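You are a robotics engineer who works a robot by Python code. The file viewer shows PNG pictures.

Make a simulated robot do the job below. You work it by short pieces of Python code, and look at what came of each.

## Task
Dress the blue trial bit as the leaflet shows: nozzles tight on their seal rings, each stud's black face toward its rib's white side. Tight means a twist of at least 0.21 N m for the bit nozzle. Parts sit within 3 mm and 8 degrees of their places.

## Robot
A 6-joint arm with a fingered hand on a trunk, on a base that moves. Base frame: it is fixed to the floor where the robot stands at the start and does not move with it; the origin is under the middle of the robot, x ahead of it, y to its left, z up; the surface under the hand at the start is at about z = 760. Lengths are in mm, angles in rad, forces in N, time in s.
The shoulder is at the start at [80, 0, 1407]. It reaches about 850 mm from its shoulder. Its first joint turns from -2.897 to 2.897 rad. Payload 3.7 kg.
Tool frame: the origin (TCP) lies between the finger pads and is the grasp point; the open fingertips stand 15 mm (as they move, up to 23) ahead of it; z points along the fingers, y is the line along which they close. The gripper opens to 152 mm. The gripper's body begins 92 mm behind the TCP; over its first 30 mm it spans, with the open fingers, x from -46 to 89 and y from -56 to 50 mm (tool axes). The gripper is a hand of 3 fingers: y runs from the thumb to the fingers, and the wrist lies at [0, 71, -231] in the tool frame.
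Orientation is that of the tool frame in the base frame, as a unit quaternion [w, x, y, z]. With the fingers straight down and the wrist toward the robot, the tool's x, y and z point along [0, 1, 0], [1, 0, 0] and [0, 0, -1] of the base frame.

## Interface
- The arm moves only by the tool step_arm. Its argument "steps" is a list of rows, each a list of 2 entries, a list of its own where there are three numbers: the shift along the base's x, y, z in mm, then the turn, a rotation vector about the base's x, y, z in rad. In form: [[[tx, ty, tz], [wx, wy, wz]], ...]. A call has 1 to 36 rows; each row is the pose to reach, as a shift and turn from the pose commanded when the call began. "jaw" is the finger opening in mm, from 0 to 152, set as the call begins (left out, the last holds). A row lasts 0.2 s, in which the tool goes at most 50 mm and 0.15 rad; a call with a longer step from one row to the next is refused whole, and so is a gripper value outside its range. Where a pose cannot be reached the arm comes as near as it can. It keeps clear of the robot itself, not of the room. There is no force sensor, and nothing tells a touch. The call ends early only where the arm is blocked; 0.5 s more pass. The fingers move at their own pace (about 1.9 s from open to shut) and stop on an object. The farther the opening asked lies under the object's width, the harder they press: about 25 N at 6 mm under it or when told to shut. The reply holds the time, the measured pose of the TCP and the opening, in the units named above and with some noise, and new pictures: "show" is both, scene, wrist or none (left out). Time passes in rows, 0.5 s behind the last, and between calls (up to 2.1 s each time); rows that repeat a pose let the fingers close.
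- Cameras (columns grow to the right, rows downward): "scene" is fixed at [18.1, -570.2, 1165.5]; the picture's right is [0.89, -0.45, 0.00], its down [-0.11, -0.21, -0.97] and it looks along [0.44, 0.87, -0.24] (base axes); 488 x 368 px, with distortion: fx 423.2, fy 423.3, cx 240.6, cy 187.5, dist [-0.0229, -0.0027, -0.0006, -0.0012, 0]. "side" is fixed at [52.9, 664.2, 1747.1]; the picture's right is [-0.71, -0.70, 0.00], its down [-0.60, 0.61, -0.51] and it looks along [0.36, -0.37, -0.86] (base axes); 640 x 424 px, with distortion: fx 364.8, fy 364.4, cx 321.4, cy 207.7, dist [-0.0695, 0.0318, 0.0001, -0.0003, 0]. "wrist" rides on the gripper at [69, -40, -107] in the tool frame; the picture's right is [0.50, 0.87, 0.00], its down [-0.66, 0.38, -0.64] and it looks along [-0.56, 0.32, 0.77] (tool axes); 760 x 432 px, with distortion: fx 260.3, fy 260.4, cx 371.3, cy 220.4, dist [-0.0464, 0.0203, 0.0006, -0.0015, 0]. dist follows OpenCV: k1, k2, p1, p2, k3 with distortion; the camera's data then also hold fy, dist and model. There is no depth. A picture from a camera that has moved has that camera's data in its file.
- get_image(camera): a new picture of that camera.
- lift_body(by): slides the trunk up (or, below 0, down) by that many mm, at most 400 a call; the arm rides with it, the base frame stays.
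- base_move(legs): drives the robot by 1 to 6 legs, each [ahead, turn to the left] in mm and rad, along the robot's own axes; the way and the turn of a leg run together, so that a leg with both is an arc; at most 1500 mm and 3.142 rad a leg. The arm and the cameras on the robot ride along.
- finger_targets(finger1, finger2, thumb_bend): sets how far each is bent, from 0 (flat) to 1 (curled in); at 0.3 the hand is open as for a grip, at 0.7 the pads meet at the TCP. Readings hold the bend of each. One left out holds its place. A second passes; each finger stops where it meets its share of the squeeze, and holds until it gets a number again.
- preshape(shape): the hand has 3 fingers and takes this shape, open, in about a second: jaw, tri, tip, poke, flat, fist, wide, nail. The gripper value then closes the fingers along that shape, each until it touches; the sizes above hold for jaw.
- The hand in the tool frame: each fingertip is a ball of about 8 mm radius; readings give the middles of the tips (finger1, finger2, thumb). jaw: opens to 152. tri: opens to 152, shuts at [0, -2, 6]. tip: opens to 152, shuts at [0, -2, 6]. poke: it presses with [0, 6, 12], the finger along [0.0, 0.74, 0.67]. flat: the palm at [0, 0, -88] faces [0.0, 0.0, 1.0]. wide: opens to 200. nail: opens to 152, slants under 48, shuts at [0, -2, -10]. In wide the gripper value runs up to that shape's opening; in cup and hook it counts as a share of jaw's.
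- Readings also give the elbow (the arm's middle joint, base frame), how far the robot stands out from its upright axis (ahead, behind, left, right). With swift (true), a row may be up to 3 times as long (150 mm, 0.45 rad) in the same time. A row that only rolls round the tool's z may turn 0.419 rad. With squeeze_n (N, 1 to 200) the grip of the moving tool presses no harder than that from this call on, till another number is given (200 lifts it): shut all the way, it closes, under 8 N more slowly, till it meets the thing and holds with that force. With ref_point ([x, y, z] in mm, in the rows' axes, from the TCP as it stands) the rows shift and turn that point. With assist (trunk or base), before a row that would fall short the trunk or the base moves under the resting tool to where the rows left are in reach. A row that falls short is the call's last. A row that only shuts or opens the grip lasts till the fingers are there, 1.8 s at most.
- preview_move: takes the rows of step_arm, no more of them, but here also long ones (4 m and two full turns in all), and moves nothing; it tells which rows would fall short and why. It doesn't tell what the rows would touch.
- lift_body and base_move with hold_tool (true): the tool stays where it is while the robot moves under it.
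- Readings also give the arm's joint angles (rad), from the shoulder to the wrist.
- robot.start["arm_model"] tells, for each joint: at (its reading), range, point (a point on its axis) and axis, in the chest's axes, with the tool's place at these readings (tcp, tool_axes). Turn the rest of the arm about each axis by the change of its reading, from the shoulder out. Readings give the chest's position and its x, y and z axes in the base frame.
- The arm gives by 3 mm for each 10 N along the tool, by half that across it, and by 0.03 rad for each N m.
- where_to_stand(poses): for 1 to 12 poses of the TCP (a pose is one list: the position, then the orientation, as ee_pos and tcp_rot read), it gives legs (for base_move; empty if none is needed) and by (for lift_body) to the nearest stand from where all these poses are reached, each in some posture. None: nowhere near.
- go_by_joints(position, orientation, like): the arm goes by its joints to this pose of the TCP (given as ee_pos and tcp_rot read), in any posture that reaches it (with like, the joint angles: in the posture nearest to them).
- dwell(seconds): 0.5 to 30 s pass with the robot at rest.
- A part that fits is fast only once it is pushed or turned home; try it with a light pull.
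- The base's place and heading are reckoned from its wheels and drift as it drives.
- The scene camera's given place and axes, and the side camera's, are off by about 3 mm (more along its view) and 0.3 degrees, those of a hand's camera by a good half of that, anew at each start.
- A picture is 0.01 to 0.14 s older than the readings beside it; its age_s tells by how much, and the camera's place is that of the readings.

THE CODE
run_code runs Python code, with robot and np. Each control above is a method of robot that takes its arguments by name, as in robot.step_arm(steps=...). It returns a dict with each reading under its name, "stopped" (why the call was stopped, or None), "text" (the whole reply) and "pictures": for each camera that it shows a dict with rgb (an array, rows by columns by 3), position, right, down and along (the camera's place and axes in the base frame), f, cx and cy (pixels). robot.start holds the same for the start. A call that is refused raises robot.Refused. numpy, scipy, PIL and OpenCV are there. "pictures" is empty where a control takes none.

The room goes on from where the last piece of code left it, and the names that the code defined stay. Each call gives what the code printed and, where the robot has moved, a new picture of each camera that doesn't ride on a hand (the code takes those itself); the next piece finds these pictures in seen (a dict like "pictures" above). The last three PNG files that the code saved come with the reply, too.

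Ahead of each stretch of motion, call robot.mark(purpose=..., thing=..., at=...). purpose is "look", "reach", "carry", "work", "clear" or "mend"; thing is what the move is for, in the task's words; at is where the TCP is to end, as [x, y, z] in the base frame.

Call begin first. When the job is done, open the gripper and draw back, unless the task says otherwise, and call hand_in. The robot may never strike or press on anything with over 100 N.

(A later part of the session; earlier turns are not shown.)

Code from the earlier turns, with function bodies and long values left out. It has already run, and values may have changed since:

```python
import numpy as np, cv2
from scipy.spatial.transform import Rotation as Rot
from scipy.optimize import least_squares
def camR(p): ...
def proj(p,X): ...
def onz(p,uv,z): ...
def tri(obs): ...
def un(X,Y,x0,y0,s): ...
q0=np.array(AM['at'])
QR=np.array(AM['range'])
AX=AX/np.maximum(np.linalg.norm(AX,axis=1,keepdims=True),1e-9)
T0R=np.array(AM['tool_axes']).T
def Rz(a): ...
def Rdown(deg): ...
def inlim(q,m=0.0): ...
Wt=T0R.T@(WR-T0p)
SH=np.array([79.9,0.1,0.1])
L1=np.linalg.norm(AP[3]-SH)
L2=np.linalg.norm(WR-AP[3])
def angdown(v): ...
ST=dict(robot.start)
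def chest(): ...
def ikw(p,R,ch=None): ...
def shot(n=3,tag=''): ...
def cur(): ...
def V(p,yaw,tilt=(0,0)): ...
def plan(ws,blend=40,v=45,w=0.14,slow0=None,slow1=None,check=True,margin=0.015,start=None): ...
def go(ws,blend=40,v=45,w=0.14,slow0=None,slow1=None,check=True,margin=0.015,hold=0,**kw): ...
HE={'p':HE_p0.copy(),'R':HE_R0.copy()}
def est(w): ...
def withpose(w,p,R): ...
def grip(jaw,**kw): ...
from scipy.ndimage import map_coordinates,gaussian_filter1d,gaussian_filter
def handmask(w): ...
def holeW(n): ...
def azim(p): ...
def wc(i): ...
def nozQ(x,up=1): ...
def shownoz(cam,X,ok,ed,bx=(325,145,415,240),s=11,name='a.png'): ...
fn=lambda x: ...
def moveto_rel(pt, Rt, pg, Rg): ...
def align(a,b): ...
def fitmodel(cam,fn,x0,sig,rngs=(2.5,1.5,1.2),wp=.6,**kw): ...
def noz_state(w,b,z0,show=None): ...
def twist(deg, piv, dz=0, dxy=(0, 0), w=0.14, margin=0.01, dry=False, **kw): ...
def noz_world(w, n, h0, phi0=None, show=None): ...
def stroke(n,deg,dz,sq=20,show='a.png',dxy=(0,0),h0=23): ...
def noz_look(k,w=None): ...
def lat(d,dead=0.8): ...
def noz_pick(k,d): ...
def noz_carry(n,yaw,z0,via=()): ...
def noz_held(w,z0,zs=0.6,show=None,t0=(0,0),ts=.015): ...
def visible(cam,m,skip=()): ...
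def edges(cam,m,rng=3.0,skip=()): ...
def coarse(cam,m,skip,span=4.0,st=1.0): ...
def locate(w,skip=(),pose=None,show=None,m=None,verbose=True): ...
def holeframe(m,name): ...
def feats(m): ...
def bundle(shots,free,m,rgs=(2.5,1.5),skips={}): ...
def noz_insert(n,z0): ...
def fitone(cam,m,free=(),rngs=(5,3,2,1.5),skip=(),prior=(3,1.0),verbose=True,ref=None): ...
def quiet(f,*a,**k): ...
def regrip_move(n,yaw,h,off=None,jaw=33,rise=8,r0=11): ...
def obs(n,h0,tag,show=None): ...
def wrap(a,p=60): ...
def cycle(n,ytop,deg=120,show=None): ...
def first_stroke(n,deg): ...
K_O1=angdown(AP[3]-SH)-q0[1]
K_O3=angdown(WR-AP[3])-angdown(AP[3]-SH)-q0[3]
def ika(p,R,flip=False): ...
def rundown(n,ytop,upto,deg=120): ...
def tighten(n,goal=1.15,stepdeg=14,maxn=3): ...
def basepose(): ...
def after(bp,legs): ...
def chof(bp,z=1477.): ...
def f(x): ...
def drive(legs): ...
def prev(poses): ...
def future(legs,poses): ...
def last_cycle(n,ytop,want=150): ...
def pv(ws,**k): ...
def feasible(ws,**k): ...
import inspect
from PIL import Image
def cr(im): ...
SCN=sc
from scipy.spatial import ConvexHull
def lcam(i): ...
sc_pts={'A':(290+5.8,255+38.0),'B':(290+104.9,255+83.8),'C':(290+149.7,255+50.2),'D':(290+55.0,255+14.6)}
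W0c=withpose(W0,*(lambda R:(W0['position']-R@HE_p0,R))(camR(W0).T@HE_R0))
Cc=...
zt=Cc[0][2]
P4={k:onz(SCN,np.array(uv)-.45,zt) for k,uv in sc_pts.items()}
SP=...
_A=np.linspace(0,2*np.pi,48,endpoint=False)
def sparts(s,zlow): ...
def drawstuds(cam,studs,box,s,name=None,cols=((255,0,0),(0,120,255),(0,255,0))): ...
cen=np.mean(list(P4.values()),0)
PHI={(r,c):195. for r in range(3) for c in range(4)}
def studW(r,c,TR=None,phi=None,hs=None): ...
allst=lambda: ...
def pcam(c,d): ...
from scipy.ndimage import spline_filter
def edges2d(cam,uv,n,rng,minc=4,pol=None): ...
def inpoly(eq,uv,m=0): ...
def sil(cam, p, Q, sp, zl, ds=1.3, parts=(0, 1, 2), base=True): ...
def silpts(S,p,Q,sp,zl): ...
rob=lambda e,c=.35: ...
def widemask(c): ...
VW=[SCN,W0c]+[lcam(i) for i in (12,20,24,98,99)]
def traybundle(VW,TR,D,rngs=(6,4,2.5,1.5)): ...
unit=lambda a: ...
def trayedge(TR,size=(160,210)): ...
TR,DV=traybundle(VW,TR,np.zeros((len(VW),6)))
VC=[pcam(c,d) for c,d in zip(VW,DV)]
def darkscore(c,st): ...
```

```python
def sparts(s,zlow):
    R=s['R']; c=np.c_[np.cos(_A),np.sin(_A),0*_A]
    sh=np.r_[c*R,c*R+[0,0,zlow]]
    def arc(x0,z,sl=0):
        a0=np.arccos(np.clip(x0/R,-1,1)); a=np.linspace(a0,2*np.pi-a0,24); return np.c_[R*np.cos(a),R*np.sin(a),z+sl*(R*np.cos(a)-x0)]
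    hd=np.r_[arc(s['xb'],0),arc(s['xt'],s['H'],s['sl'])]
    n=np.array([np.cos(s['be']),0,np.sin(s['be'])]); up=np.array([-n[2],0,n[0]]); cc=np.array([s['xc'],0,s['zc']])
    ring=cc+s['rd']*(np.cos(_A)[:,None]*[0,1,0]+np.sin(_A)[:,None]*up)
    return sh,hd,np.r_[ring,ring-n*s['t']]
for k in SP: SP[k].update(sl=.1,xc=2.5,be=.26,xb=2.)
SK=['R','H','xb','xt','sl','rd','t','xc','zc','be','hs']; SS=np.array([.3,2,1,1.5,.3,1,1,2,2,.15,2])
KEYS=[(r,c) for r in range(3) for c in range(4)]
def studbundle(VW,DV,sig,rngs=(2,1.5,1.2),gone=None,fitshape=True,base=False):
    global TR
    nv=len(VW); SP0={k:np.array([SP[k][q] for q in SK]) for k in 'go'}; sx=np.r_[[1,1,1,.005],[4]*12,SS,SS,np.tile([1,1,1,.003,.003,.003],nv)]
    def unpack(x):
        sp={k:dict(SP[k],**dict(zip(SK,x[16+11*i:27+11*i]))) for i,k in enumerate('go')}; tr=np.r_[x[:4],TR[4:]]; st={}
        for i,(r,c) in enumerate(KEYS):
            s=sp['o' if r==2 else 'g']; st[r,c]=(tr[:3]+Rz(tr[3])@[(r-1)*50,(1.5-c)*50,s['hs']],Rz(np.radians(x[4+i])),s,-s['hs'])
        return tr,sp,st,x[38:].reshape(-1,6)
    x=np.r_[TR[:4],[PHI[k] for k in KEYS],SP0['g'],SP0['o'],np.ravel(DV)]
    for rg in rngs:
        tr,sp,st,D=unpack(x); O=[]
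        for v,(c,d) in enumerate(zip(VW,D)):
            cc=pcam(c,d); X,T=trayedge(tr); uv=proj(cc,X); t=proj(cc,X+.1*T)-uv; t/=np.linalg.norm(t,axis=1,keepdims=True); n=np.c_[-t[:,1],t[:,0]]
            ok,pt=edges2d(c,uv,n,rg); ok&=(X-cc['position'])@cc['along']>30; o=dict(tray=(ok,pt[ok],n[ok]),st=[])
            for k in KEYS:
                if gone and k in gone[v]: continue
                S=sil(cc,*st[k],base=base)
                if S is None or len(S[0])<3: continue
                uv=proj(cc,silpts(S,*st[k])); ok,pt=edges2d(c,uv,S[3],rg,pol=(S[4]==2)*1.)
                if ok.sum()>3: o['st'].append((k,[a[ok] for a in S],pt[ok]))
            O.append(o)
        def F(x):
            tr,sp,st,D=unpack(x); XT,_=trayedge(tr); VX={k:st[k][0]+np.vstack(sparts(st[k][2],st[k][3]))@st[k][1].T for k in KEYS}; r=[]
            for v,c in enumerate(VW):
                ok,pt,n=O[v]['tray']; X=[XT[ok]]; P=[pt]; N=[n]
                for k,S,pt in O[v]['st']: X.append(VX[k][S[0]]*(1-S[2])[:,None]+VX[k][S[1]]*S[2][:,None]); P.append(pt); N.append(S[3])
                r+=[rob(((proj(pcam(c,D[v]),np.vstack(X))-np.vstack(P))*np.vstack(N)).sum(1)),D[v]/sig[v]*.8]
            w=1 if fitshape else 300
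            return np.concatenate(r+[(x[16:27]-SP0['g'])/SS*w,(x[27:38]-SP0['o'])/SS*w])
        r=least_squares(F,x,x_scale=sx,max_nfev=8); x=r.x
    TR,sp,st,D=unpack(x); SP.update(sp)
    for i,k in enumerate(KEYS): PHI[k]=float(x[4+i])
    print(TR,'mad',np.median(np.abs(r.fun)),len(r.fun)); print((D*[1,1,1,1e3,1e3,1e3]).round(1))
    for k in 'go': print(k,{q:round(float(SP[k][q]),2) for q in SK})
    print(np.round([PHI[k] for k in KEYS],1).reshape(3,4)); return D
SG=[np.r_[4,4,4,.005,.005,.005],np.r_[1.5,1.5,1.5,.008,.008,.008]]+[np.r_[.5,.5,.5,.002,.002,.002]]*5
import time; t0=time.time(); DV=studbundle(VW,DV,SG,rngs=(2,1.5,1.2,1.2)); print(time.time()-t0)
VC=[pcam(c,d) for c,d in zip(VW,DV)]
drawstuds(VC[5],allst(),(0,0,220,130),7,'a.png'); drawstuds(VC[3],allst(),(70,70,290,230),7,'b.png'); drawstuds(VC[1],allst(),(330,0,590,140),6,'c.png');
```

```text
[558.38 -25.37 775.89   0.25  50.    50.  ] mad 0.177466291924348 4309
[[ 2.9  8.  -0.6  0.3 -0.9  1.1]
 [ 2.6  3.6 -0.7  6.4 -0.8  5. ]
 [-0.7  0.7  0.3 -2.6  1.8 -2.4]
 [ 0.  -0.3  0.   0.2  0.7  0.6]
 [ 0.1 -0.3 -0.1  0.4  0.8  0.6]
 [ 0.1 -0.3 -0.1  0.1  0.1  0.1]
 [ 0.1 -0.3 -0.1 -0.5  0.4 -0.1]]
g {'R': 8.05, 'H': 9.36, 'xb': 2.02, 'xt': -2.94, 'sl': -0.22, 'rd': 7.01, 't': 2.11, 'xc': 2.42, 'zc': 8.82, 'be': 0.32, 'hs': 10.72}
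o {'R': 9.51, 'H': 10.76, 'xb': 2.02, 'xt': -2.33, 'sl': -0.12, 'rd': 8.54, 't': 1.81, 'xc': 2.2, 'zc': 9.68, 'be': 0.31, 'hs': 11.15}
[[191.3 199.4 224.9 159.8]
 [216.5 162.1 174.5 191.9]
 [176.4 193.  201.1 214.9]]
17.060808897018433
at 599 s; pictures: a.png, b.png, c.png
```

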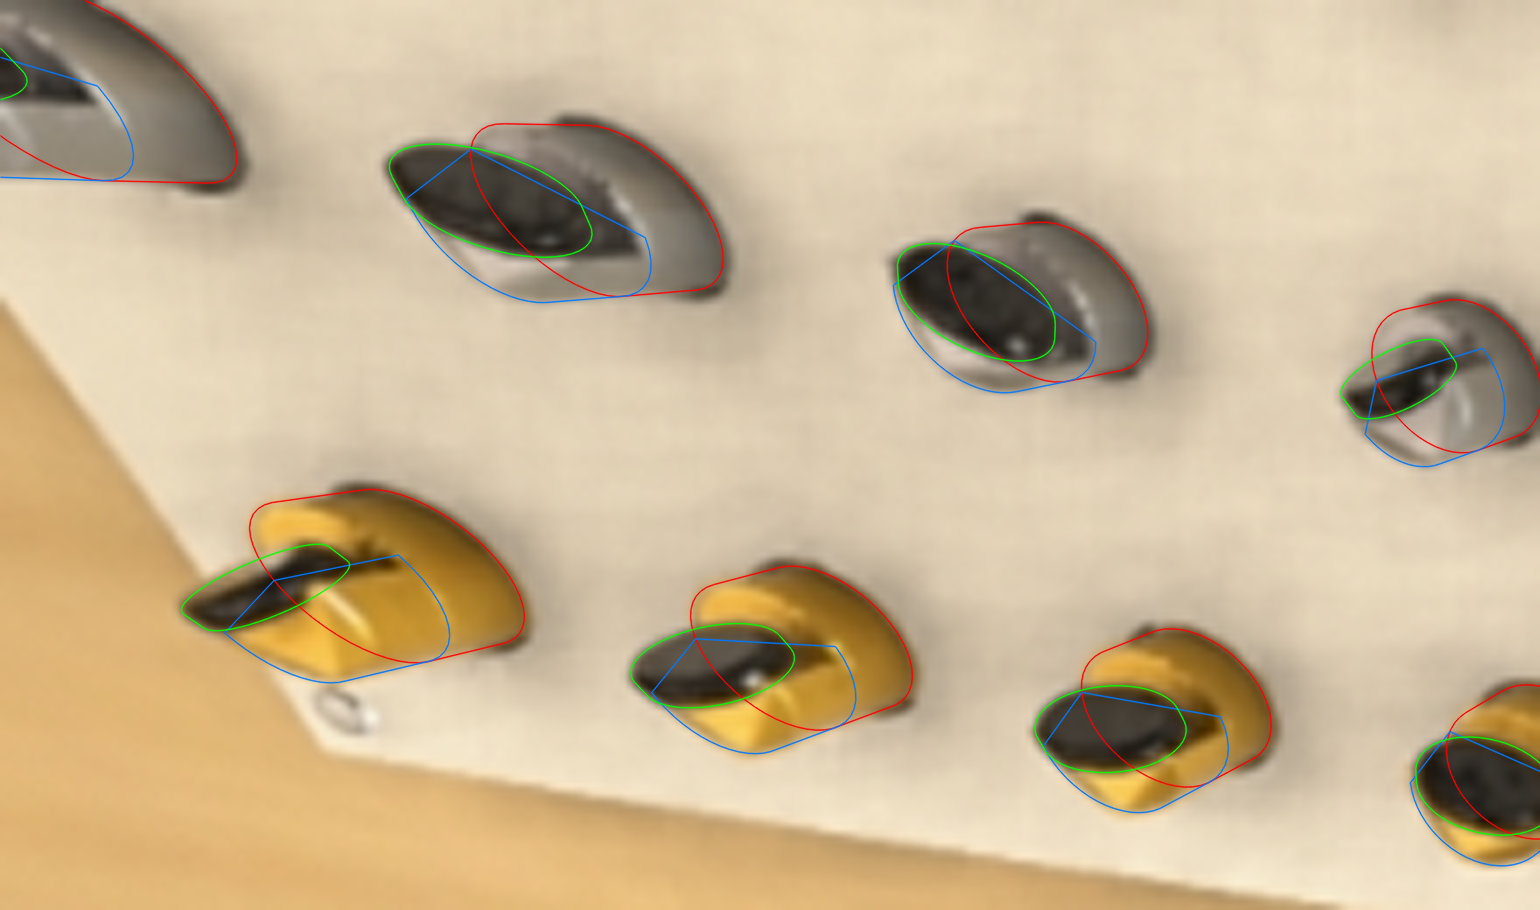

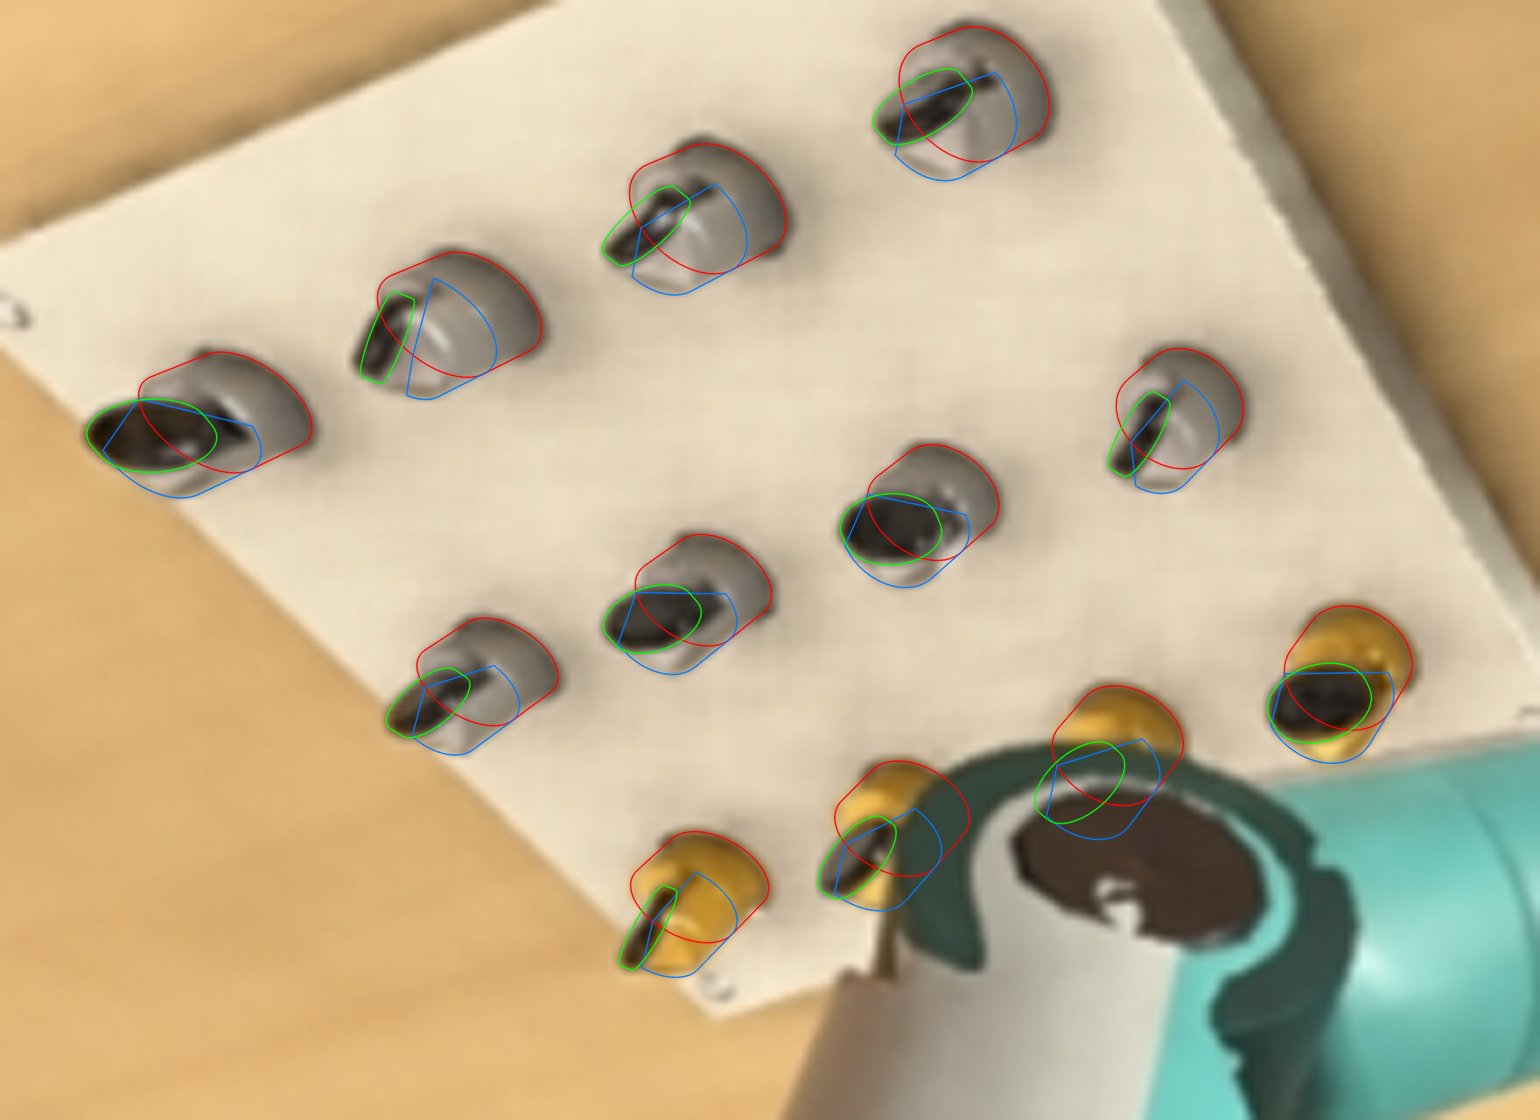

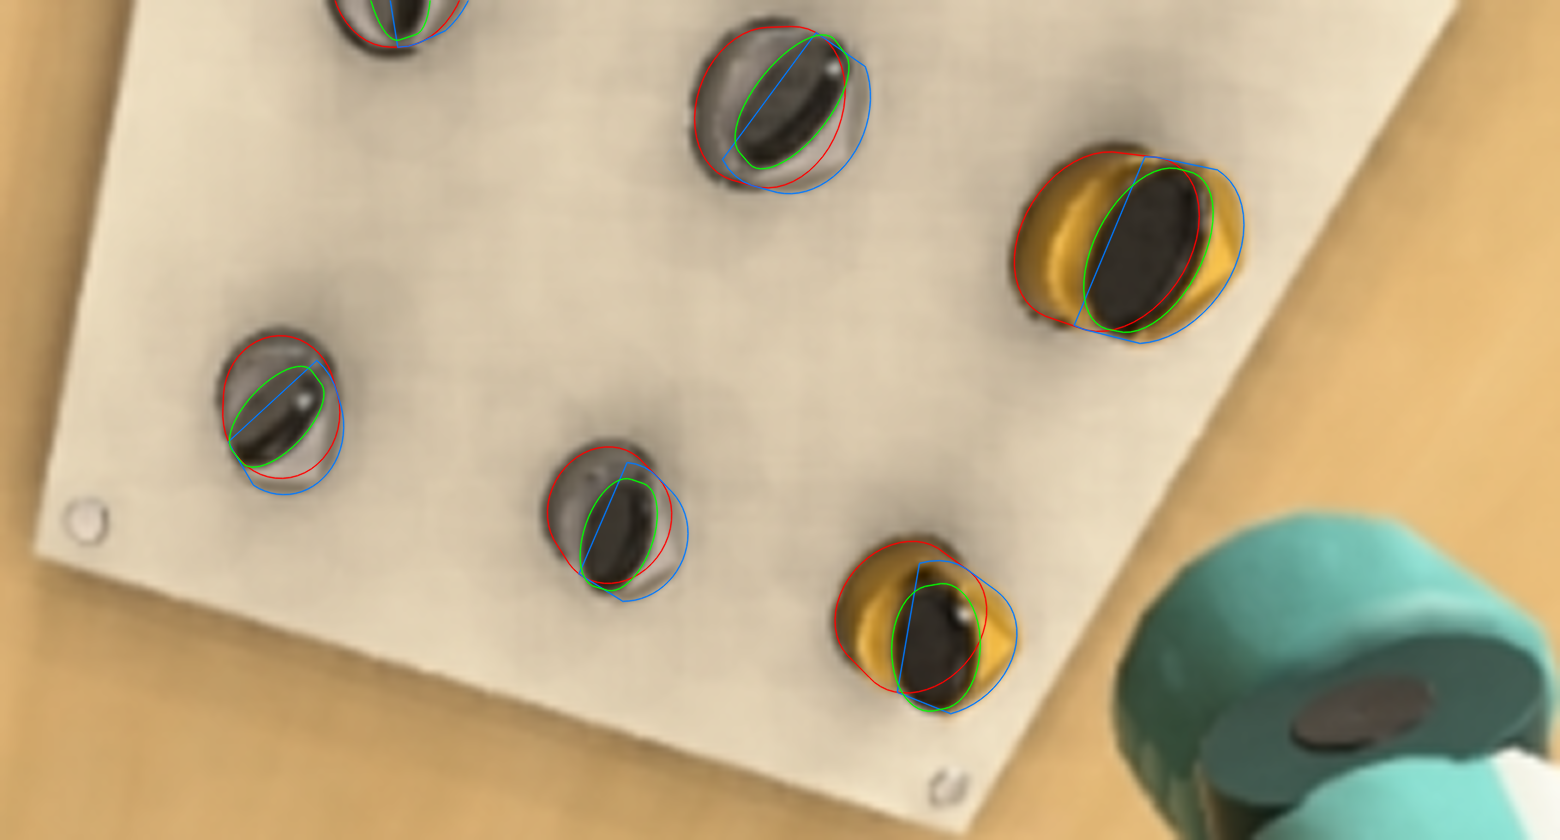

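```python
print(SH,L1,L2,Wt)
CH0=chof([-80,0,0])
def okpose(p,R,ch,m=.02):
    q=ikw(p,R,ch); return q is not None and inlim(q,m)
def runs(a,ok):
    out=[]
    for x,o in zip(a,ok):
        if not o: continue
        if out and x-out[-1][1]<=a[1]-a[0]+1e-6: out[-1][1]=int(x)
        else: out.append([int(x),int(x)])
    return out
aa=np.arange(-180,181,4)
for zs in [(790,825),(964,995)]:
    print('z',zs)
    for r in range(160,620,30):
        print(r,runs(aa,[all(okpose([r,0,z],Rdown(a),CH0) for z in zs) for a in aa]))
```

```text
[79.9  0.1  0.1] 343.1401608672468 264.08576258480883 [  -0.02   70.7  -230.6 ]
z (790, 825)
160 [[-176, -48], [48, 176]]
190 [[-176, -48], [48, 176]]
220 [[-176, -44], [44, 176]]
250 [[-172, -40], [40, 172]]
280 [[-172, -32], [32, 172]]
310 [[-172, 172]]
340 [[-172, -36], [36, 172]]
370 [[-172, -72], [72, 172]]
400 [[-172, -96], [96, 172]]
430 [[-172, -120], [120, 172]]
460 [[-172, -152], [152, 172]]
490 []
520 []
550 []
580 []
610 []
z (964, 995)
160 [[-172, -108], [108, 172]]
190 [[-172, -108], [108, 172]]
220 [[-172, -104], [104, 172]]
250 [[-172, -104], [104, 172]]
280 [[-172, -100], [100, 172]]
310 [[-172, -100], [100, 172]]
340 [[-168, -96], [96, 168]]
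370 [[-168, -92], [92, 168]]
400 [[-168, -88], [88, 168]]
430 [[-168, -84], [84, 168]]
460 [[-172, -76], [76, 172]]
490 [[-172, -56], [52, 172]]
520 [[-172, -80], [80, 172]]
550 [[-172, -104], [104, 172]]
580 [[-172, -132], [132, 172]]
610 []
at 599 s; pictures: none, as the robot has not moved
```

```python
def studframe(n):
    c,Q=holeW(n); return c,Q@Rz(np.pi/2)   # x = facing, z = hole axis
for n in ('i0','m1','o0','o2'):
    c,Q=studframe(n); print(n,c,Q[:,0],Q[:,2])
# fast vectorised feasibility (elbow reach and wrist limits)
def fastq(P,Rm,sh):
    # P (...,3), Rm (...,3,3), shoulder position sh -> reach fraction, q4,q5,q6 by the scalar routine's geometry
    w=P+Rm@Wt-sh; d=np.linalg.norm(w,axis=-1); c=(d*d-L1*L1-L2*L2)/(2*L1*L2); b=np.arccos(np.clip(c,-1,1))
    az=np.arctan2(w[...,1],w[...,0]); ad=np.arctan2(-w[...,2],np.hypot(w[...,0],w[...,1]))
    return w,d,c,b,az,ad
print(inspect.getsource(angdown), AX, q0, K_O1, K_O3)
t0=time.time(); [okpose([400,0,900],Rdown(a),CH0) for a in aa]; print((time.time()-t0)/len(aa))
```

```text
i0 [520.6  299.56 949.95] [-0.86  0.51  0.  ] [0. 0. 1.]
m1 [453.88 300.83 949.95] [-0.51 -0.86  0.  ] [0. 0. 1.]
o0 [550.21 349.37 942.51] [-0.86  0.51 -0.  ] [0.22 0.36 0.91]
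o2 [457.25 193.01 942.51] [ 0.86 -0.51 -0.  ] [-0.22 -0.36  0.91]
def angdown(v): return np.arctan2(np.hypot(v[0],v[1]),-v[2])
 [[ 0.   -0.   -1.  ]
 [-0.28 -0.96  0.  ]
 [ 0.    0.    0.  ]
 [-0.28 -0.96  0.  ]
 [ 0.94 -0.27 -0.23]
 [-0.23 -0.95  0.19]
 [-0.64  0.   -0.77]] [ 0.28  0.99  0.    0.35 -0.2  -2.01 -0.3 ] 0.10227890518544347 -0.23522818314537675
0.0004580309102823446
at 599 s; pictures: none, as the robot has not moved
```

```python
def brot(ax,a): return Rot.from_rotvec(np.asarray(a)[:,None]*ax).as_matrix()
def bik(P,Rm):
    # chest frame; P (n,3), Rm (n,3,3)
    w=P+Rm@Wt-SH; d=np.linalg.norm(w,axis=1); c=(d*d-L1*L1-L2*L2)/(2*L1*L2); b=np.arccos(np.clip(c,-1,1)); q=np.zeros((len(w),7))
    q[:,0]=-np.arctan2(w[:,1],w[:,0]); q[:,3]=b-K_O3
    q[:,1]=np.arctan2(np.hypot(w[:,0],w[:,1]),-w[:,2])-np.arctan2(L2*np.sin(b),L1+L2*np.cos(b))-K_O1
    R3=brot(AX[0],q[:,0]-q0[0])@brot(AX[1],q[:,1]-q0[1])@brot(AX[3],q[:,3]-q0[3])
    Mx=R3.transpose(0,2,1)@Rm@T0R.T; a6=Mx@AX[6]; q[:,5]=-np.arccos(np.clip(a6@AX[4],-1,1))
    R5=brot(AX[5],q[:,5]-q0[5]); v=R5@AX[6]; pr=lambda x,a:x-np.outer(x@a,a)
    sang=lambda x,y,a:np.arctan2(np.cross(pr(x,a),pr(y,a))@a,(pr(x,a)*pr(y,a)).sum(1))
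    d4=sang(v,a6,AX[4]); q[:,4]=(q0[4]+d4+np.pi)%(2*np.pi)-np.pi
    N=(brot(AX[4],d4)@R5).transpose(0,2,1)@Mx; e=np.tile([0,1.,0],(len(w),1))
    q[:,6]=(q0[6]+sang(e,N@e[0],AX[6])+np.pi)%(2*np.pi)-np.pi
    mg=np.minimum(q-QR[:,0],QR[:,1]-q)[:,[1,3,4,5,6]].min(1); mg[np.abs(c)>1]=-1
    return q,mg
PS=np.arange(0,360,5); RPS=np.array([Rdown(a) for a in PS])
def margins(c,Q,sh,hs,G=np.eye(3)):
    # least joint margin over the heights hs along the axis, for each grasp yaw in PS; shoulder at sh
    Rm=Q@G@RPS; out=None
    for h in hs:
        P=np.tile(c+Q[:,2]*h-np.array(sh)+SH,(len(PS),1)); q,mg=bik(P,Rm); out=mg if out is None else np.minimum(out,mg)
    return out,q
print(np.abs(bik(np.array([[400,0,-500.]]),Rdown(120)[None])[0][0]-ika(np.array([400,0,-500.]),Rdown(120))).max())
HP=(14,44); HK=(14,40)
def allowed(n):
    if n[0]=='i': return np.ones(len(PS),bool)
    d=np.abs((PS-90+60)%120-60); return d<=(20 if n[0]=='m' else 30)
def pairs(n,k,sh,m=.05):
    c,Q=studframe(n); mp,qp=margins(c,Q,sh,HP); p,Qk,sp,zl=studW(*k); mk,qk=margins(p+[0,0,zl],Qk,sh,HK)
    return (mp>m)&(mk>m)&allowed(n),qk,qp,np.minimum(mp,mk)
for z in (1477,1400):
  print('trunk',z)
  for x in (200,240,280,320,360):
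    row=''
    for y in range(-200,241,40):
        s=''
        for j in range(4):
            n=sum(pairs('o%d'%j,(2,c),[x,y,z])[0].sum() for c in range(4))/4
            s+=str(min(9,int(np.ceil(n/2))))
        row+=' %4d:%s'%(y,s)
    print(x,row)
```

```text
4.440892098500626e-16
trunk 1477
200  -200:0140 -160:0450 -120:0751  -80:0762  -40:0762    0:1752   40:1632   80:1521  120:2411  160:3401  200:2300  240:2200
240  -200:0250 -160:0762 -120:0974  -80:0975  -40:0975    0:3865   40:2754   80:4743  120:3622  160:2512  200:2411  240:1301
280  -200:0464 -160:0988 -120:0999  -80:0999  -40:4999    0:4999   40:4999   80:4877  120:3855  160:2853  200:2642  240:2521
320  -200:0599 -160:0999 -120:0999  -80:4999  -40:4999    0:5999   40:5999   80:4867  120:3876  160:2774  200:2653  240:2432
360  -200:0499 -160:0999 -120:0998  -80:5997  -40:4997    0:6997   40:4997   80:4806  120:3715  160:3714  200:2543  240:2432
trunk 1400
200  -200:0862 -160:0974 -120:0988  -80:0889  -40:3678    0:3666   40:3545   80:4433  120:3333  160:2432  200:2431  240:2221
240  -200:0986 -160:0988 -120:0976  -80:0875  -40:3774    0:3643   40:3523   80:2412  120:2502  160:2521  200:1331  240:1141
280  -200:0977 -160:0975 -120:0973  -80:4873  -40:3762    0:3642   40:2521   80:1501  120:1401  160:1400  200:0210  240:0020
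320  -200:0974 -160:0973 -120:2972  -80:3872  -40:3621    0:2501   40:2401   80:1401  120:0400  160:0300  200:0100  240:0000
360  -200:0973 -160:0972 -120:4972  -80:3731  -40:3511    0:2401   40:2401   80:0301  120:0200  160:0100  200:0000  240:0000
at 599 s; pictures: none, as the robot has not moved
```

```python
def opts(n,k,sh,m=.05):
    ok,qk,qp,mg=pairs(n,k,sh,m); c,Q=studframe(n); p=studW(*k)[0]
    azk=np.degrees(np.arctan2(p[1]-sh[1],p[0]-sh[0])); azp=np.degrees(np.arctan2(c[1]-sh[1],c[0]-sh[0]))
    fk=PHI[k]; fp=np.degrees(np.arctan2(Q[1,0],Q[0,0])); out=[]
    for i in np.where(ok)[0]:
        yk=fk+PS[i]; yp=fp+PS[i]
        rk=(yk-azk+180)%360-180; rp=(yp-azp+180)%360-180
        if abs(rp)>120 and np.sign(rp)!=np.sign(-qp[i,6]): rp-=360*np.sign(rp)
        pen=(0 if n[0]=='i' else abs((PS[i]-90+60)%120-60)*(1. if n[0]=='m' else .4))+max(0,.15-mg[i])*200
        out.append((int(PS[i]),azk+rk,azp+rp,rk,rp,pen,mg[i]))
    return out
def mcost(a,b,ra,rb): d=abs(a-b); return max(80,d)+.25*d+(25 if ra*rb<0 else 0)
def schedule(sh,todo=None,left=None,y0=(131,131),beam=300):
    todo=todo or [g+str(j) for g in 'imo' for j in range(4)]; left=left or KEYS
    OP={(n,k):opts(n,k,sh) for n in todo for k in left if (k[0]==2)==(n[0]=='o')}
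    B=[(0,y0[0],y0[1],frozenset(),frozenset(),())]
    for it in range(len(todo)):
        nx={}
        for cst,y,rl,dn,dk,seq in B:
            rest=[n for n in todo if n not in dn]; g=rest[0][0]
            for n in rest:
                if n[0]!=g: continue
                for k in left:
                    if k in dk or (n,k) not in OP: continue
                    for o in OP[n,k]:
                        c=cst+mcost(y,o[1],rl,o[3])+mcost(o[1],o[2],o[3],o[4])+o[5]; key=(dn|{n},dk|{k},round(o[2]/25))
                        if key not in nx or c<nx[key][0]: nx[key]=(c,o[2],o[4],key[0],key[1],seq+((n,k,o),))
        B=sorted(nx.values(),key=lambda t:t[0])[:beam]
        if not B: return None
    return B[0]
res={}; t0=time.time()
for x in (270,300,330):
    for y in (-70,-40,-10,20):
        r=schedule([x,y,1477],beam=150); res[x,y]=r; print(x,y,None if r is None else (round(r[0]),round(min(s[2][6] for s in r[5]),2)),round(time.time()-t0))
```

```text
270 -70 None 1
270 -40 (2669, np.float64(0.07)) 2
270 -10 (2610, np.float64(0.06)) 3
270 20 (2625, np.float64(0.1)) 4
300 -70 (2604, np.float64(0.05)) 5
300 -40 (2616, np.float64(0.06)) 6
300 -10 (2626, np.float64(0.06)) 7
300 20 (2670, np.float64(0.05)) 8
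330 -70 (2666, np.float64(0.05)) 10
330 -40 (2719, np.float64(0.06)) 10
330 -10 (2697, np.float64(0.05)) 11
330 20 (2679, np.float64(0.08)) 12
at 599 s; pictures: none, as the robot has not moved
```

```python
def showsched(r):
    print('cost',round(r[0]))
    for n,k,o in r[5]: print(n,k,'psi',o[0],'yaw %.0f -> %.0f  rel %.0f -> %.0f  margin %.2f'%(o[1],o[2],o[3],o[4],o[6]))
for key in [(270,20),(300,-10)]: print(key); showsched(res[key])
for key in [(285,0),(285,10),(280,5)]:
    r=schedule([*key,1477],beam=400); res[key]=r; print(key); showsched(r)
print(ST['stands out'])
```

```text
(270, 20)
cost 2625
i2 (1, 0) psi 240 yaw 96 -> 209  rel 91 -> 163  margin 0.19
i0 (1, 1) psi 5 yaw 167 -> 154  rel 171 -> 106  margin 0.17
i1 (0, 1) psi 280 yaw 119 -> 159  rel 128 -> 107  margin 0.15
i3 (0, 0) psi 235 yaw 66 -> -66  rel 62 -> -108  margin 0.17
m0 (1, 2) psi 95 yaw -91 -> -116  rel -77 -> -165  margin 0.16
m2 (0, 2) psi 325 yaw -170 -> -66  rel -152 -> -110  margin 0.14
m1 (1, 3) psi 70 yaw -98 -> -51  rel -77 -> -108  margin 0.15
m3 (0, 3) psi 210 yaw 10 -> -91  rel 37 -> -129  margin 0.10
o1 (2, 2) psi 80 yaw -79 -> -41  rel -69 -> -103  margin 0.18
o3 (2, 0) psi 185 yaw 1 -> -116  rel -6 -> -149  margin 0.11
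o2 (2, 3) psi 330 yaw -175 -> -61  rel -159 -> -103  margin 0.21
o0 (2, 1) psi 100 yaw -67 -> -111  rel -65 -> -160  margin 0.18
(300, -10)
cost 2626
i1 (0, 1) psi 290 yaw 129 -> 169  rel 130 -> 110  margin 0.19
i2 (1, 0) psi 240 yaw 96 -> 209  rel 83 -> 156  margin 0.34
i0 (1, 1) psi 10 yaw 172 -> 159  rel 170 -> 105  margin 0.17
i3 (1, 2) psi 245 yaw 59 -> -56  rel 68 -> -105  margin 0.14
m0 (0, 0) psi 100 yaw -69 -> -111  rel -82 -> -166  margin 0.14
m2 (0, 2) psi 330 yaw -165 -> -61  rel -152 -> -114  margin 0.17
m1 (1, 3) psi 80 yaw -88 -> -41  rel -70 -> -104  margin 0.13
m3 (0, 3) psi 215 yaw 15 -> -86  rel 39 -> -131  margin 0.06
o1 (2, 2) psi 85 yaw -74 -> -36  rel -69 -> -105  margin 0.17
o3 (2, 0) psi 180 yaw -4 -> -121  rel -17 -> -161  margin 0.06
o2 (2, 3) psi 330 yaw -175 -> -61  rel -162 -> -113  margin 0.32
o0 (2, 1) psi 105 yaw -62 -> -106  rel -66 -> -161  margin 0.18
(285, 0)
cost 2607
i3 (1, 2) psi 240 yaw 54 -> -61  rel 65 -> -107  margin 0.16
i0 (1, 3) psi 105 yaw -63 -> -106  rel -44 -> -158  margin 0.16
i1 (0, 0) psi 30 yaw -139 -> -91  rel -148 -> -147  margin 0.48
i2 (1, 0) psi 340 yaw -164 -> -51  rel -174 -> -101  margin 0.07
m1 (0, 1) psi 75 yaw -86 -> -46  rel -82 -> -106  margin 0.15
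m3 (0, 3) psi 210 yaw 10 -> -91  rel 34 -> -133  margin 0.06
m0 (1, 1) psi 100 yaw -98 -> -111  rel -98 -> -163  margin 0.19
m2 (0, 2) psi 330 yaw -165 -> -61  rel -150 -> -110  margin 0.14
o1 (2, 2) psi 85 yaw -74 -> -36  rel -67 -> -102  margin 0.16
o3 (2, 0) psi 180 yaw -4 -> -121  rel -15 -> -158  margin 0.08
o2 (2, 3) psi 330 yaw -175 -> -61  rel -161 -> -109  margin 0.33
o0 (2, 1) psi 105 yaw -62 -> -106  rel -64 -> -159  margin 0.22
(285, 10)
cost 2619
i1 (0, 1) psi 290 yaw 129 -> 169  rel 135 -> 114  margin 0.22
i2 (1, 0) psi 245 yaw 101 -> 214  rel 93 -> 165  margin 0.16
i0 (1, 1) psi 5 yaw 167 -> 154  rel 169 -> 103  margin 0.15
i3 (0, 0) psi 240 yaw 71 -> -61  rel 64 -> -106  margin 0.14
m1 (1, 3) psi 75 yaw -93 -> -46  rel -73 -> -106  margin 0.13
m3 (0, 3) psi 210 yaw 10 -> -91  rel 36 -> -131  margin 0.07
m0 (1, 2) psi 100 yaw -86 -> -111  rel -73 -> -162  margin 0.21
m2 (0, 2) psi 325 yaw -170 -> -66  rel -153 -> -114  margin 0.17
o1 (2, 2) psi 85 yaw -74 -> -36  rel -66 -> -101  margin 0.15
o3 (2, 0) psi 180 yaw -4 -> -121  rel -13 -> -157  margin 0.08
o2 (2, 3) psi 330 yaw -175 -> -61  rel -159 -> -107  margin 0.28
o0 (2, 1) psi 105 yaw -62 -> -106  rel -62 -> -158  margin 0.23
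(280, 5)
cost 2619
i3 (1, 2) psi 240 yaw 54 -> -61  rel 65 -> -106  margin 0.15
i0 (1, 1) psi 135 yaw -63 -> -76  rel -62 -> -126  margin 0.21
i1 (0, 1) psi 30 yaw -131 -> -91  rel -126 -> -146  margin 0.50
i2 (1, 0) psi 340 yaw -164 -> -51  rel -173 -> -100  margin 0.05
m0 (0, 0) psi 100 yaw -69 -> -111  rel -77 -> -162  margin 0.21
m2 (0, 2) psi 330 yaw -165 -> -61  rel -149 -> -109  margin 0.12
m3 (0, 3) psi 210 yaw 10 -> -91  rel 35 -> -132  margin 0.07
m1 (1, 3) psi 75 yaw -93 -> -46  rel -74 -> -105  margin 0.14
o1 (2, 2) psi 85 yaw -74 -> -36  rel -67 -> -101  margin 0.15
o3 (2, 0) psi 180 yaw -4 -> -121  rel -14 -> -157  margin 0.09
o2 (2, 3) psi 330 yaw -175 -> -61  rel -160 -> -107  margin 0.30
o0 (2, 1) psi 105 yaw -62 -> -106  rel -63 -> -158  margin 0.23
[268.0, 268.0, 304.0, 469.0]
at 599 s; pictures: none, as the robot has not moved
```

```python
bp=basepose(); print(bp,np.degrees(bp[2]))
th1=np.radians(30); goal=np.r_[np.array([285,8])-80*np.array([np.cos(th1),np.sin(th1)]),th1]
def legs_of(x): return [[-120,x[0]],[x[1],0],[-40,th1-bp[2]-x[0]]]
r=least_squares(lambda x:(after(bp,legs_of(x))-goal)[:2],[.3,-380]); LEGS=[[round(float(a),1),round(float(b),4)] for a,b in legs_of(r.x)]; print(LEGS,after(bp,LEGS),goal)
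U=np.array([.968,.25]); 
for k in range(4): q=after(bp,LEGS[:k]); print('u',q[:2]@U,'heading',np.degrees(q[2]),'rear right corner u',(q[:2]+(Rz(q[2])@[-215,-110,0])[:2])@U)
c1,M1=chof(goal); c0,M0=chof(bp); pk=studW(0,1)[0]; pf=c0+M0@(M1.T@(np.r_[pk[:2],1020]-c1)); yf=PHI[0,1]+290-360+np.degrees(bp[2]-th1); print(pf,yf,azim(pf))
c=cur(); sh=(chest()[0]+chest()[1]@SH)[:2]; a0,r0=azim(c[:3]); a1,r1=azim(pf)
pol=lambda a,r,z,y:V([sh[0]+r*np.cos(np.radians(a)),sh[1]+r*np.sin(np.radians(a)),z],y)
ws=[c+[0,0,48,0,0,0]]+[pol(a0+(a1-a0)*s,r0+(r1-r0)*min(1,s*1.15),1020,c[3]+(yf-c[3])*s) for s in (.25,.5,.75,1)]
print(np.round(ws)); print(pv(ws,blend=[22,80,80,80],slow0=(20,15)), len(plan(ws,blend=[22,80,80,80],slow0=(20,15))[0]))
```

```text
[ 72.5  474.3    1.57] 89.89113700455606
[[-120.0, 0.364], [-378.8, 0.0], [-40.0, -1.4093]] [215.71 -31.98   0.52] [215.72 -32.     0.52]
u 188.755 heading 89.89113700455606 rear right corner u 241.03722291852986
u 180.0957182044117 heading 110.74680074731802 rear right corner u 312.8721920791792
u 221.4282649714046 heading 110.74680074731802 rear right corner u 354.20473884617206
u 200.81381911415164 heading 29.999858679531094 rear right corner u 23.12551026141049
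[ 200.96  732.78 1020.  ] 189.26034948782421 (np.float64(54.282739810956144), np.float64(219.95370955697814))
[[ 486.  339. 1007.  104.    0.    0.]
 [ 465.  506. 1020.  125.    0.    0.]
 [ 388.  630. 1020.  147.    0.    0.]
 [ 283.  696. 1020.  168.    0.    0.]
 [ 201.  733. 1020.  189.    0.    0.]]
every row is in reach 17
at 599 s; pictures: scene, side
```

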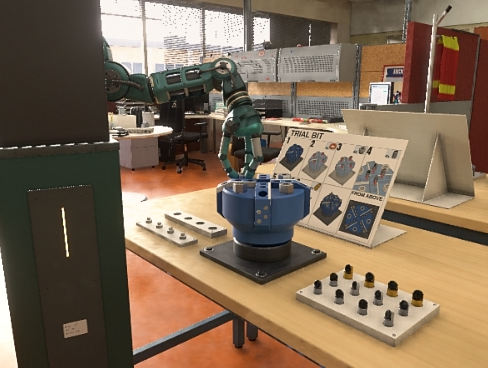

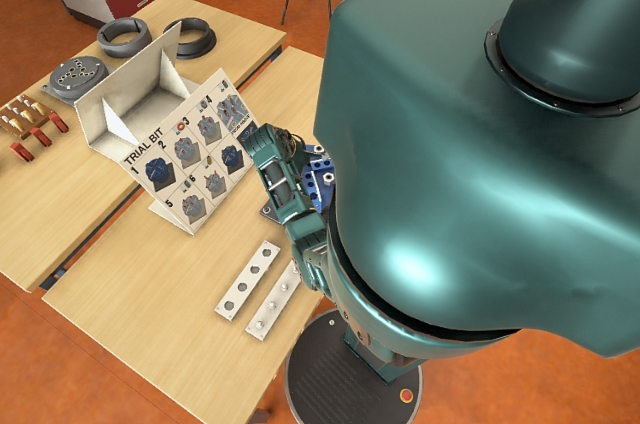

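```python
def legs_of(x): return [[-60,x[0]],[x[1],0],[22,th1-bp[2]-x[0]]]
r=least_squares(lambda x:(after(bp,legs_of(x))-goal)[:2],[.3,-380]); LEGS=[[round(float(a),1),round(float(b),4)] for a,b in legs_of(r.x)]; print(LEGS,after(bp,LEGS),goal)
for k in range(4): q=after(bp,LEGS[:k]); print('u',q[:2]@U,'heading',np.degrees(q[2]),'rear right corner u',(q[:2]+(Rz(q[2])@[-215,-110,0])[:2])@U)
robot.mark(purpose='clear',thing='fourth nozzle',at=[float(x) for x in pf.round()])
grip(34.5)
go(ws,blend=[22,80,80,80],slow0=(20,15))
```

```text
[[-60.0, 0.2691], [-483.1, 0.0], [22.0, -1.3144]] [215.74 -32.04   0.52] [215.72 -32.     0.52]
u 188.755 heading 89.89113700455606 rear right corner u 241.03722291852986
u 181.590177427597 heading 105.3094312715265 rear right corner u 294.6601762742282
u 188.57305377043764 heading 105.3094312715265 rear right corner u 301.64305261706886
u 200.82781374104889 heading 29.999858679531094 rear right corner u 23.13950488830772
t 600.5 p [488.4 338.4 958.8] yaw 104.0 z [0.004, 0.0, -1.0] d [ 2.14 -0.83  0.28] w 35.5 q [1.92, 0.386, 0.0, 1.375, -0.574, -1.36, -2.159] stop None chest [72.2, 473.0, 1477.2]
tips [[22.0, 13.2, 6.8], [-22.0, 12.8, 5.6], [-0.1, -25.0, 6.0]] [0.61, 0.61, 0.61]
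t 604.3 p [ 202.6  733.1 1020.4] yaw -170.6 z [-0.002, 0.001, -1.0] d [1.64 0.32 0.4 ] w 35.9 q [0.337, -0.279, 0.0, 2.423, -0.607, -1.726, -2.299] stop None chest [72.1, 473.1, 1477.2]
at 604 s; pictures: scene, side
```

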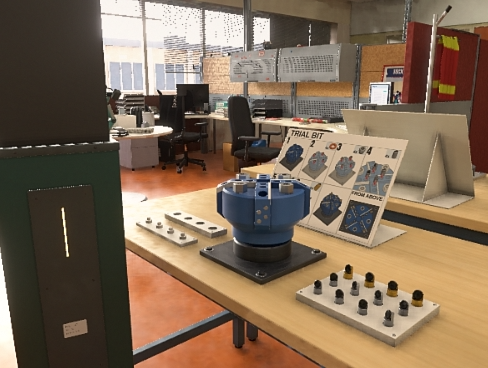

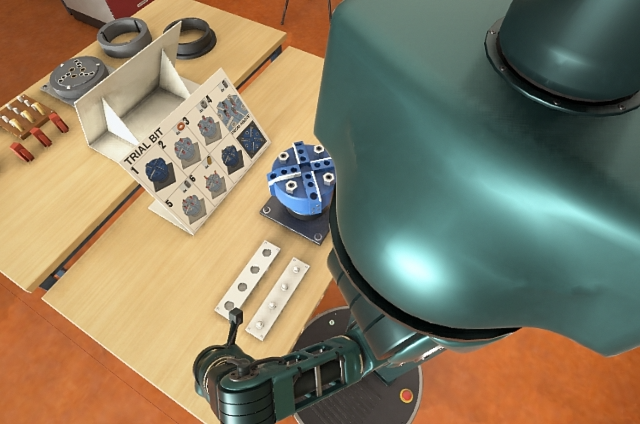

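```python
robot.mark(purpose='reach',thing='first grey stud',at=[float(pk[0].round()),float(pk[1].round()),1020])
drive(LEGS)
w=shot(4,'tray from above'); Image.fromarray(w['rgb']).resize((1520,864),Image.BICUBIC).save('a.png'); print(cur(),basepose())
```

```text
None [211.5, -33.3, 0.54] [212.2, -31.6, 1477.3] [[0.8587, 0.5124, -0.0002], [-0.5124, 0.8587, 0.0], [0.0002, 0.0001, 1.0]]
t 611.2 p [ 501.7   -7.4 1021.5] yaw 130.1 z [0.001, 0.003, -1.0] d [0.78 1.32 1.5 ] w 35.9 q [0.337, -0.281, 0.0, 2.423, -0.606, -1.724, -2.297] stop None chest [np.float64(211.9397719232482), np.float64(-31.74174174044875), np.float64(1477.3)]
shot 162 tray from above
[ 500.92   -8.72 1020.    130.21    0.      0.  ] [211.94 -31.74   0.54]
at 611 s; pictures: scene, side, a.png
```

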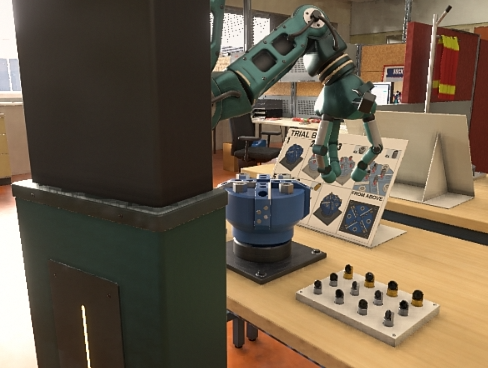

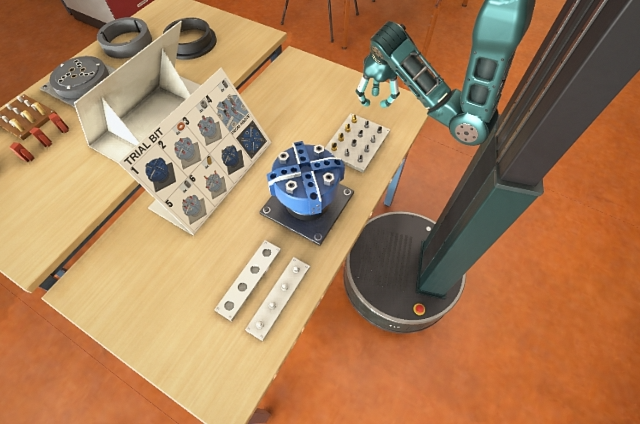

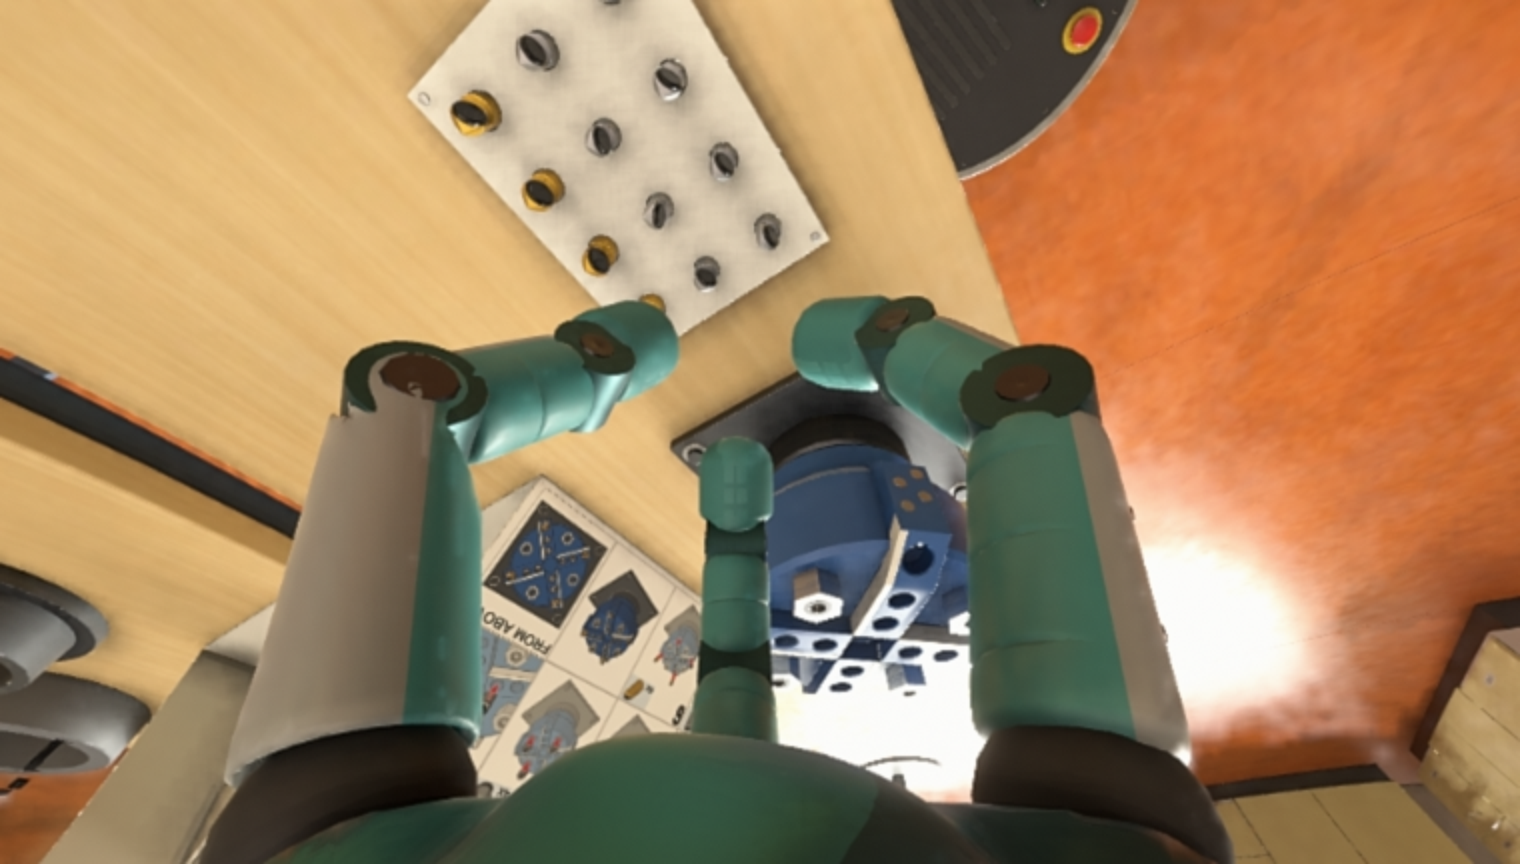

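```python
GONE=set(); DRIFT=np.zeros(3)
def tmask(w):
    if 'tmask' not in w: w['tmask']=cv2.dilate(handmask(w).astype(np.uint8),np.ones((3,3),np.uint8))>0
    return w['tmask']
def loctray(w,rngs=(5,3,2,1.3),skip=(),sig=(3,.006),verbose=True):
    p,R=est(w); p=p+DRIFT; c=withpose(w,p,R); c['mask']=tmask(w); d=np.zeros(6); sg=np.r_[[sig[0]]*3,[sig[1]]*3]
    XT,T=trayedge(TR); sts=[studW(*k) for k in KEYS if k not in GONE and k not in skip]
    for rg in rngs:
        cc=pcam(c,d); uv=proj(cc,XT); t=proj(cc,XT+.1*T)-uv; t/=np.linalg.norm(t,axis=1,keepdims=True); n=np.c_[-t[:,1],t[:,0]]
        ok,pt=edges2d(c,uv,n,rg); ok&=(XT-cc['position'])@cc['along']>30; X=[XT[ok]];P=[pt[ok]];N=[n[ok]]
        for st in sts:
            S=sil(cc,*st,base=False,ds=2.)
            if S is None or len(S[0])<3: continue
            Y=silpts(S,*st); ok,pt=edges2d(c,proj(cc,Y),S[3],rg,pol=(S[4]==2)*1.); X.append(Y[ok]);P.append(pt[ok]);N.append(S[3][ok])
        X,P,N=map(np.vstack,(X,P,N)); E=lambda y:((proj(pcam(c,y*sg),X)-P)*N).sum(1)
        r=least_squares(lambda y:np.r_[rob(E(y),max(.35,rg/4)),y*.7],d/sg); d=r.x*sg
    cf=pcam(c,d); Rt=camR(cf).T@HE['R']; pt=cf['position']-Rt@HE['p']; w['loc']=(pt,Rt); e=E(r.x); w['q']=float(np.mean(np.abs(e)<.5)); w['gone']=set(GONE)|set(skip)
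    if verbose: print('tray fit n',len(e),'mad %.2f inl %.2f'%(np.median(np.abs(e)),w['q']),'vs readings',pt-est(w)[0],(Rot.from_matrix(Rt@R.T).as_rotvec()*1e3).round(1))
    return pt,Rt
def lc(w): c=withpose(w,*w['loc']); c['mask']=tmask(w); return c
loctray(w,rngs=(8,5,3,2,1.3),sig=(5,.01))
drawstuds(lc(w),allst(),(195,0,425,175),6,'a.png')
sh=chest()[0]+chest()[1]@SH; print(sh); r=schedule(sh,beam=400,y0=(130,134)); showsched(r)
```

```text
tray fit n 410 mad 0.18 inl 0.84 vs readings [-3.22  4.97 -0.39] [-2.6  1.6 -3.2]
[ 280.5     9.29 1477.4 ]
cost 2613
i1 (0, 1) psi 290 yaw 129 -> 169  rel 135 -> 115  margin 0.23
i2 (1, 0) psi 240 yaw 96 -> 209  rel 88 -> 161  margin 0.25
i0 (1, 1) psi 5 yaw 167 -> 154  rel 169 -> 104  margin 0.16
i3 (0, 0) psi 240 yaw 71 -> -61  rel 64 -> -105  margin 0.15
m1 (1, 3) psi 75 yaw -93 -> -46  rel -73 -> -105  margin 0.13
m3 (0, 3) psi 210 yaw 10 -> -91  rel 36 -> -131  margin 0.08
m0 (1, 2) psi 95 yaw -91 -> -116  rel -79 -> -167  margin 0.12
m2 (0, 2) psi 325 yaw -170 -> -66  rel -153 -> -113  margin 0.17
o1 (2, 2) psi 85 yaw -74 -> -36  rel -66 -> -101  margin 0.15
o3 (2, 0) psi 180 yaw -4 -> -121  rel -13 -> -156  margin 0.09
o2 (2, 3) psi 330 yaw -175 -> -61  rel -160 -> -107  margin 0.28
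o0 (2, 1) psi 100 yaw -67 -> -111  rel -67 -> -162  margin 0.15
at 611 s; pictures: a.png
```

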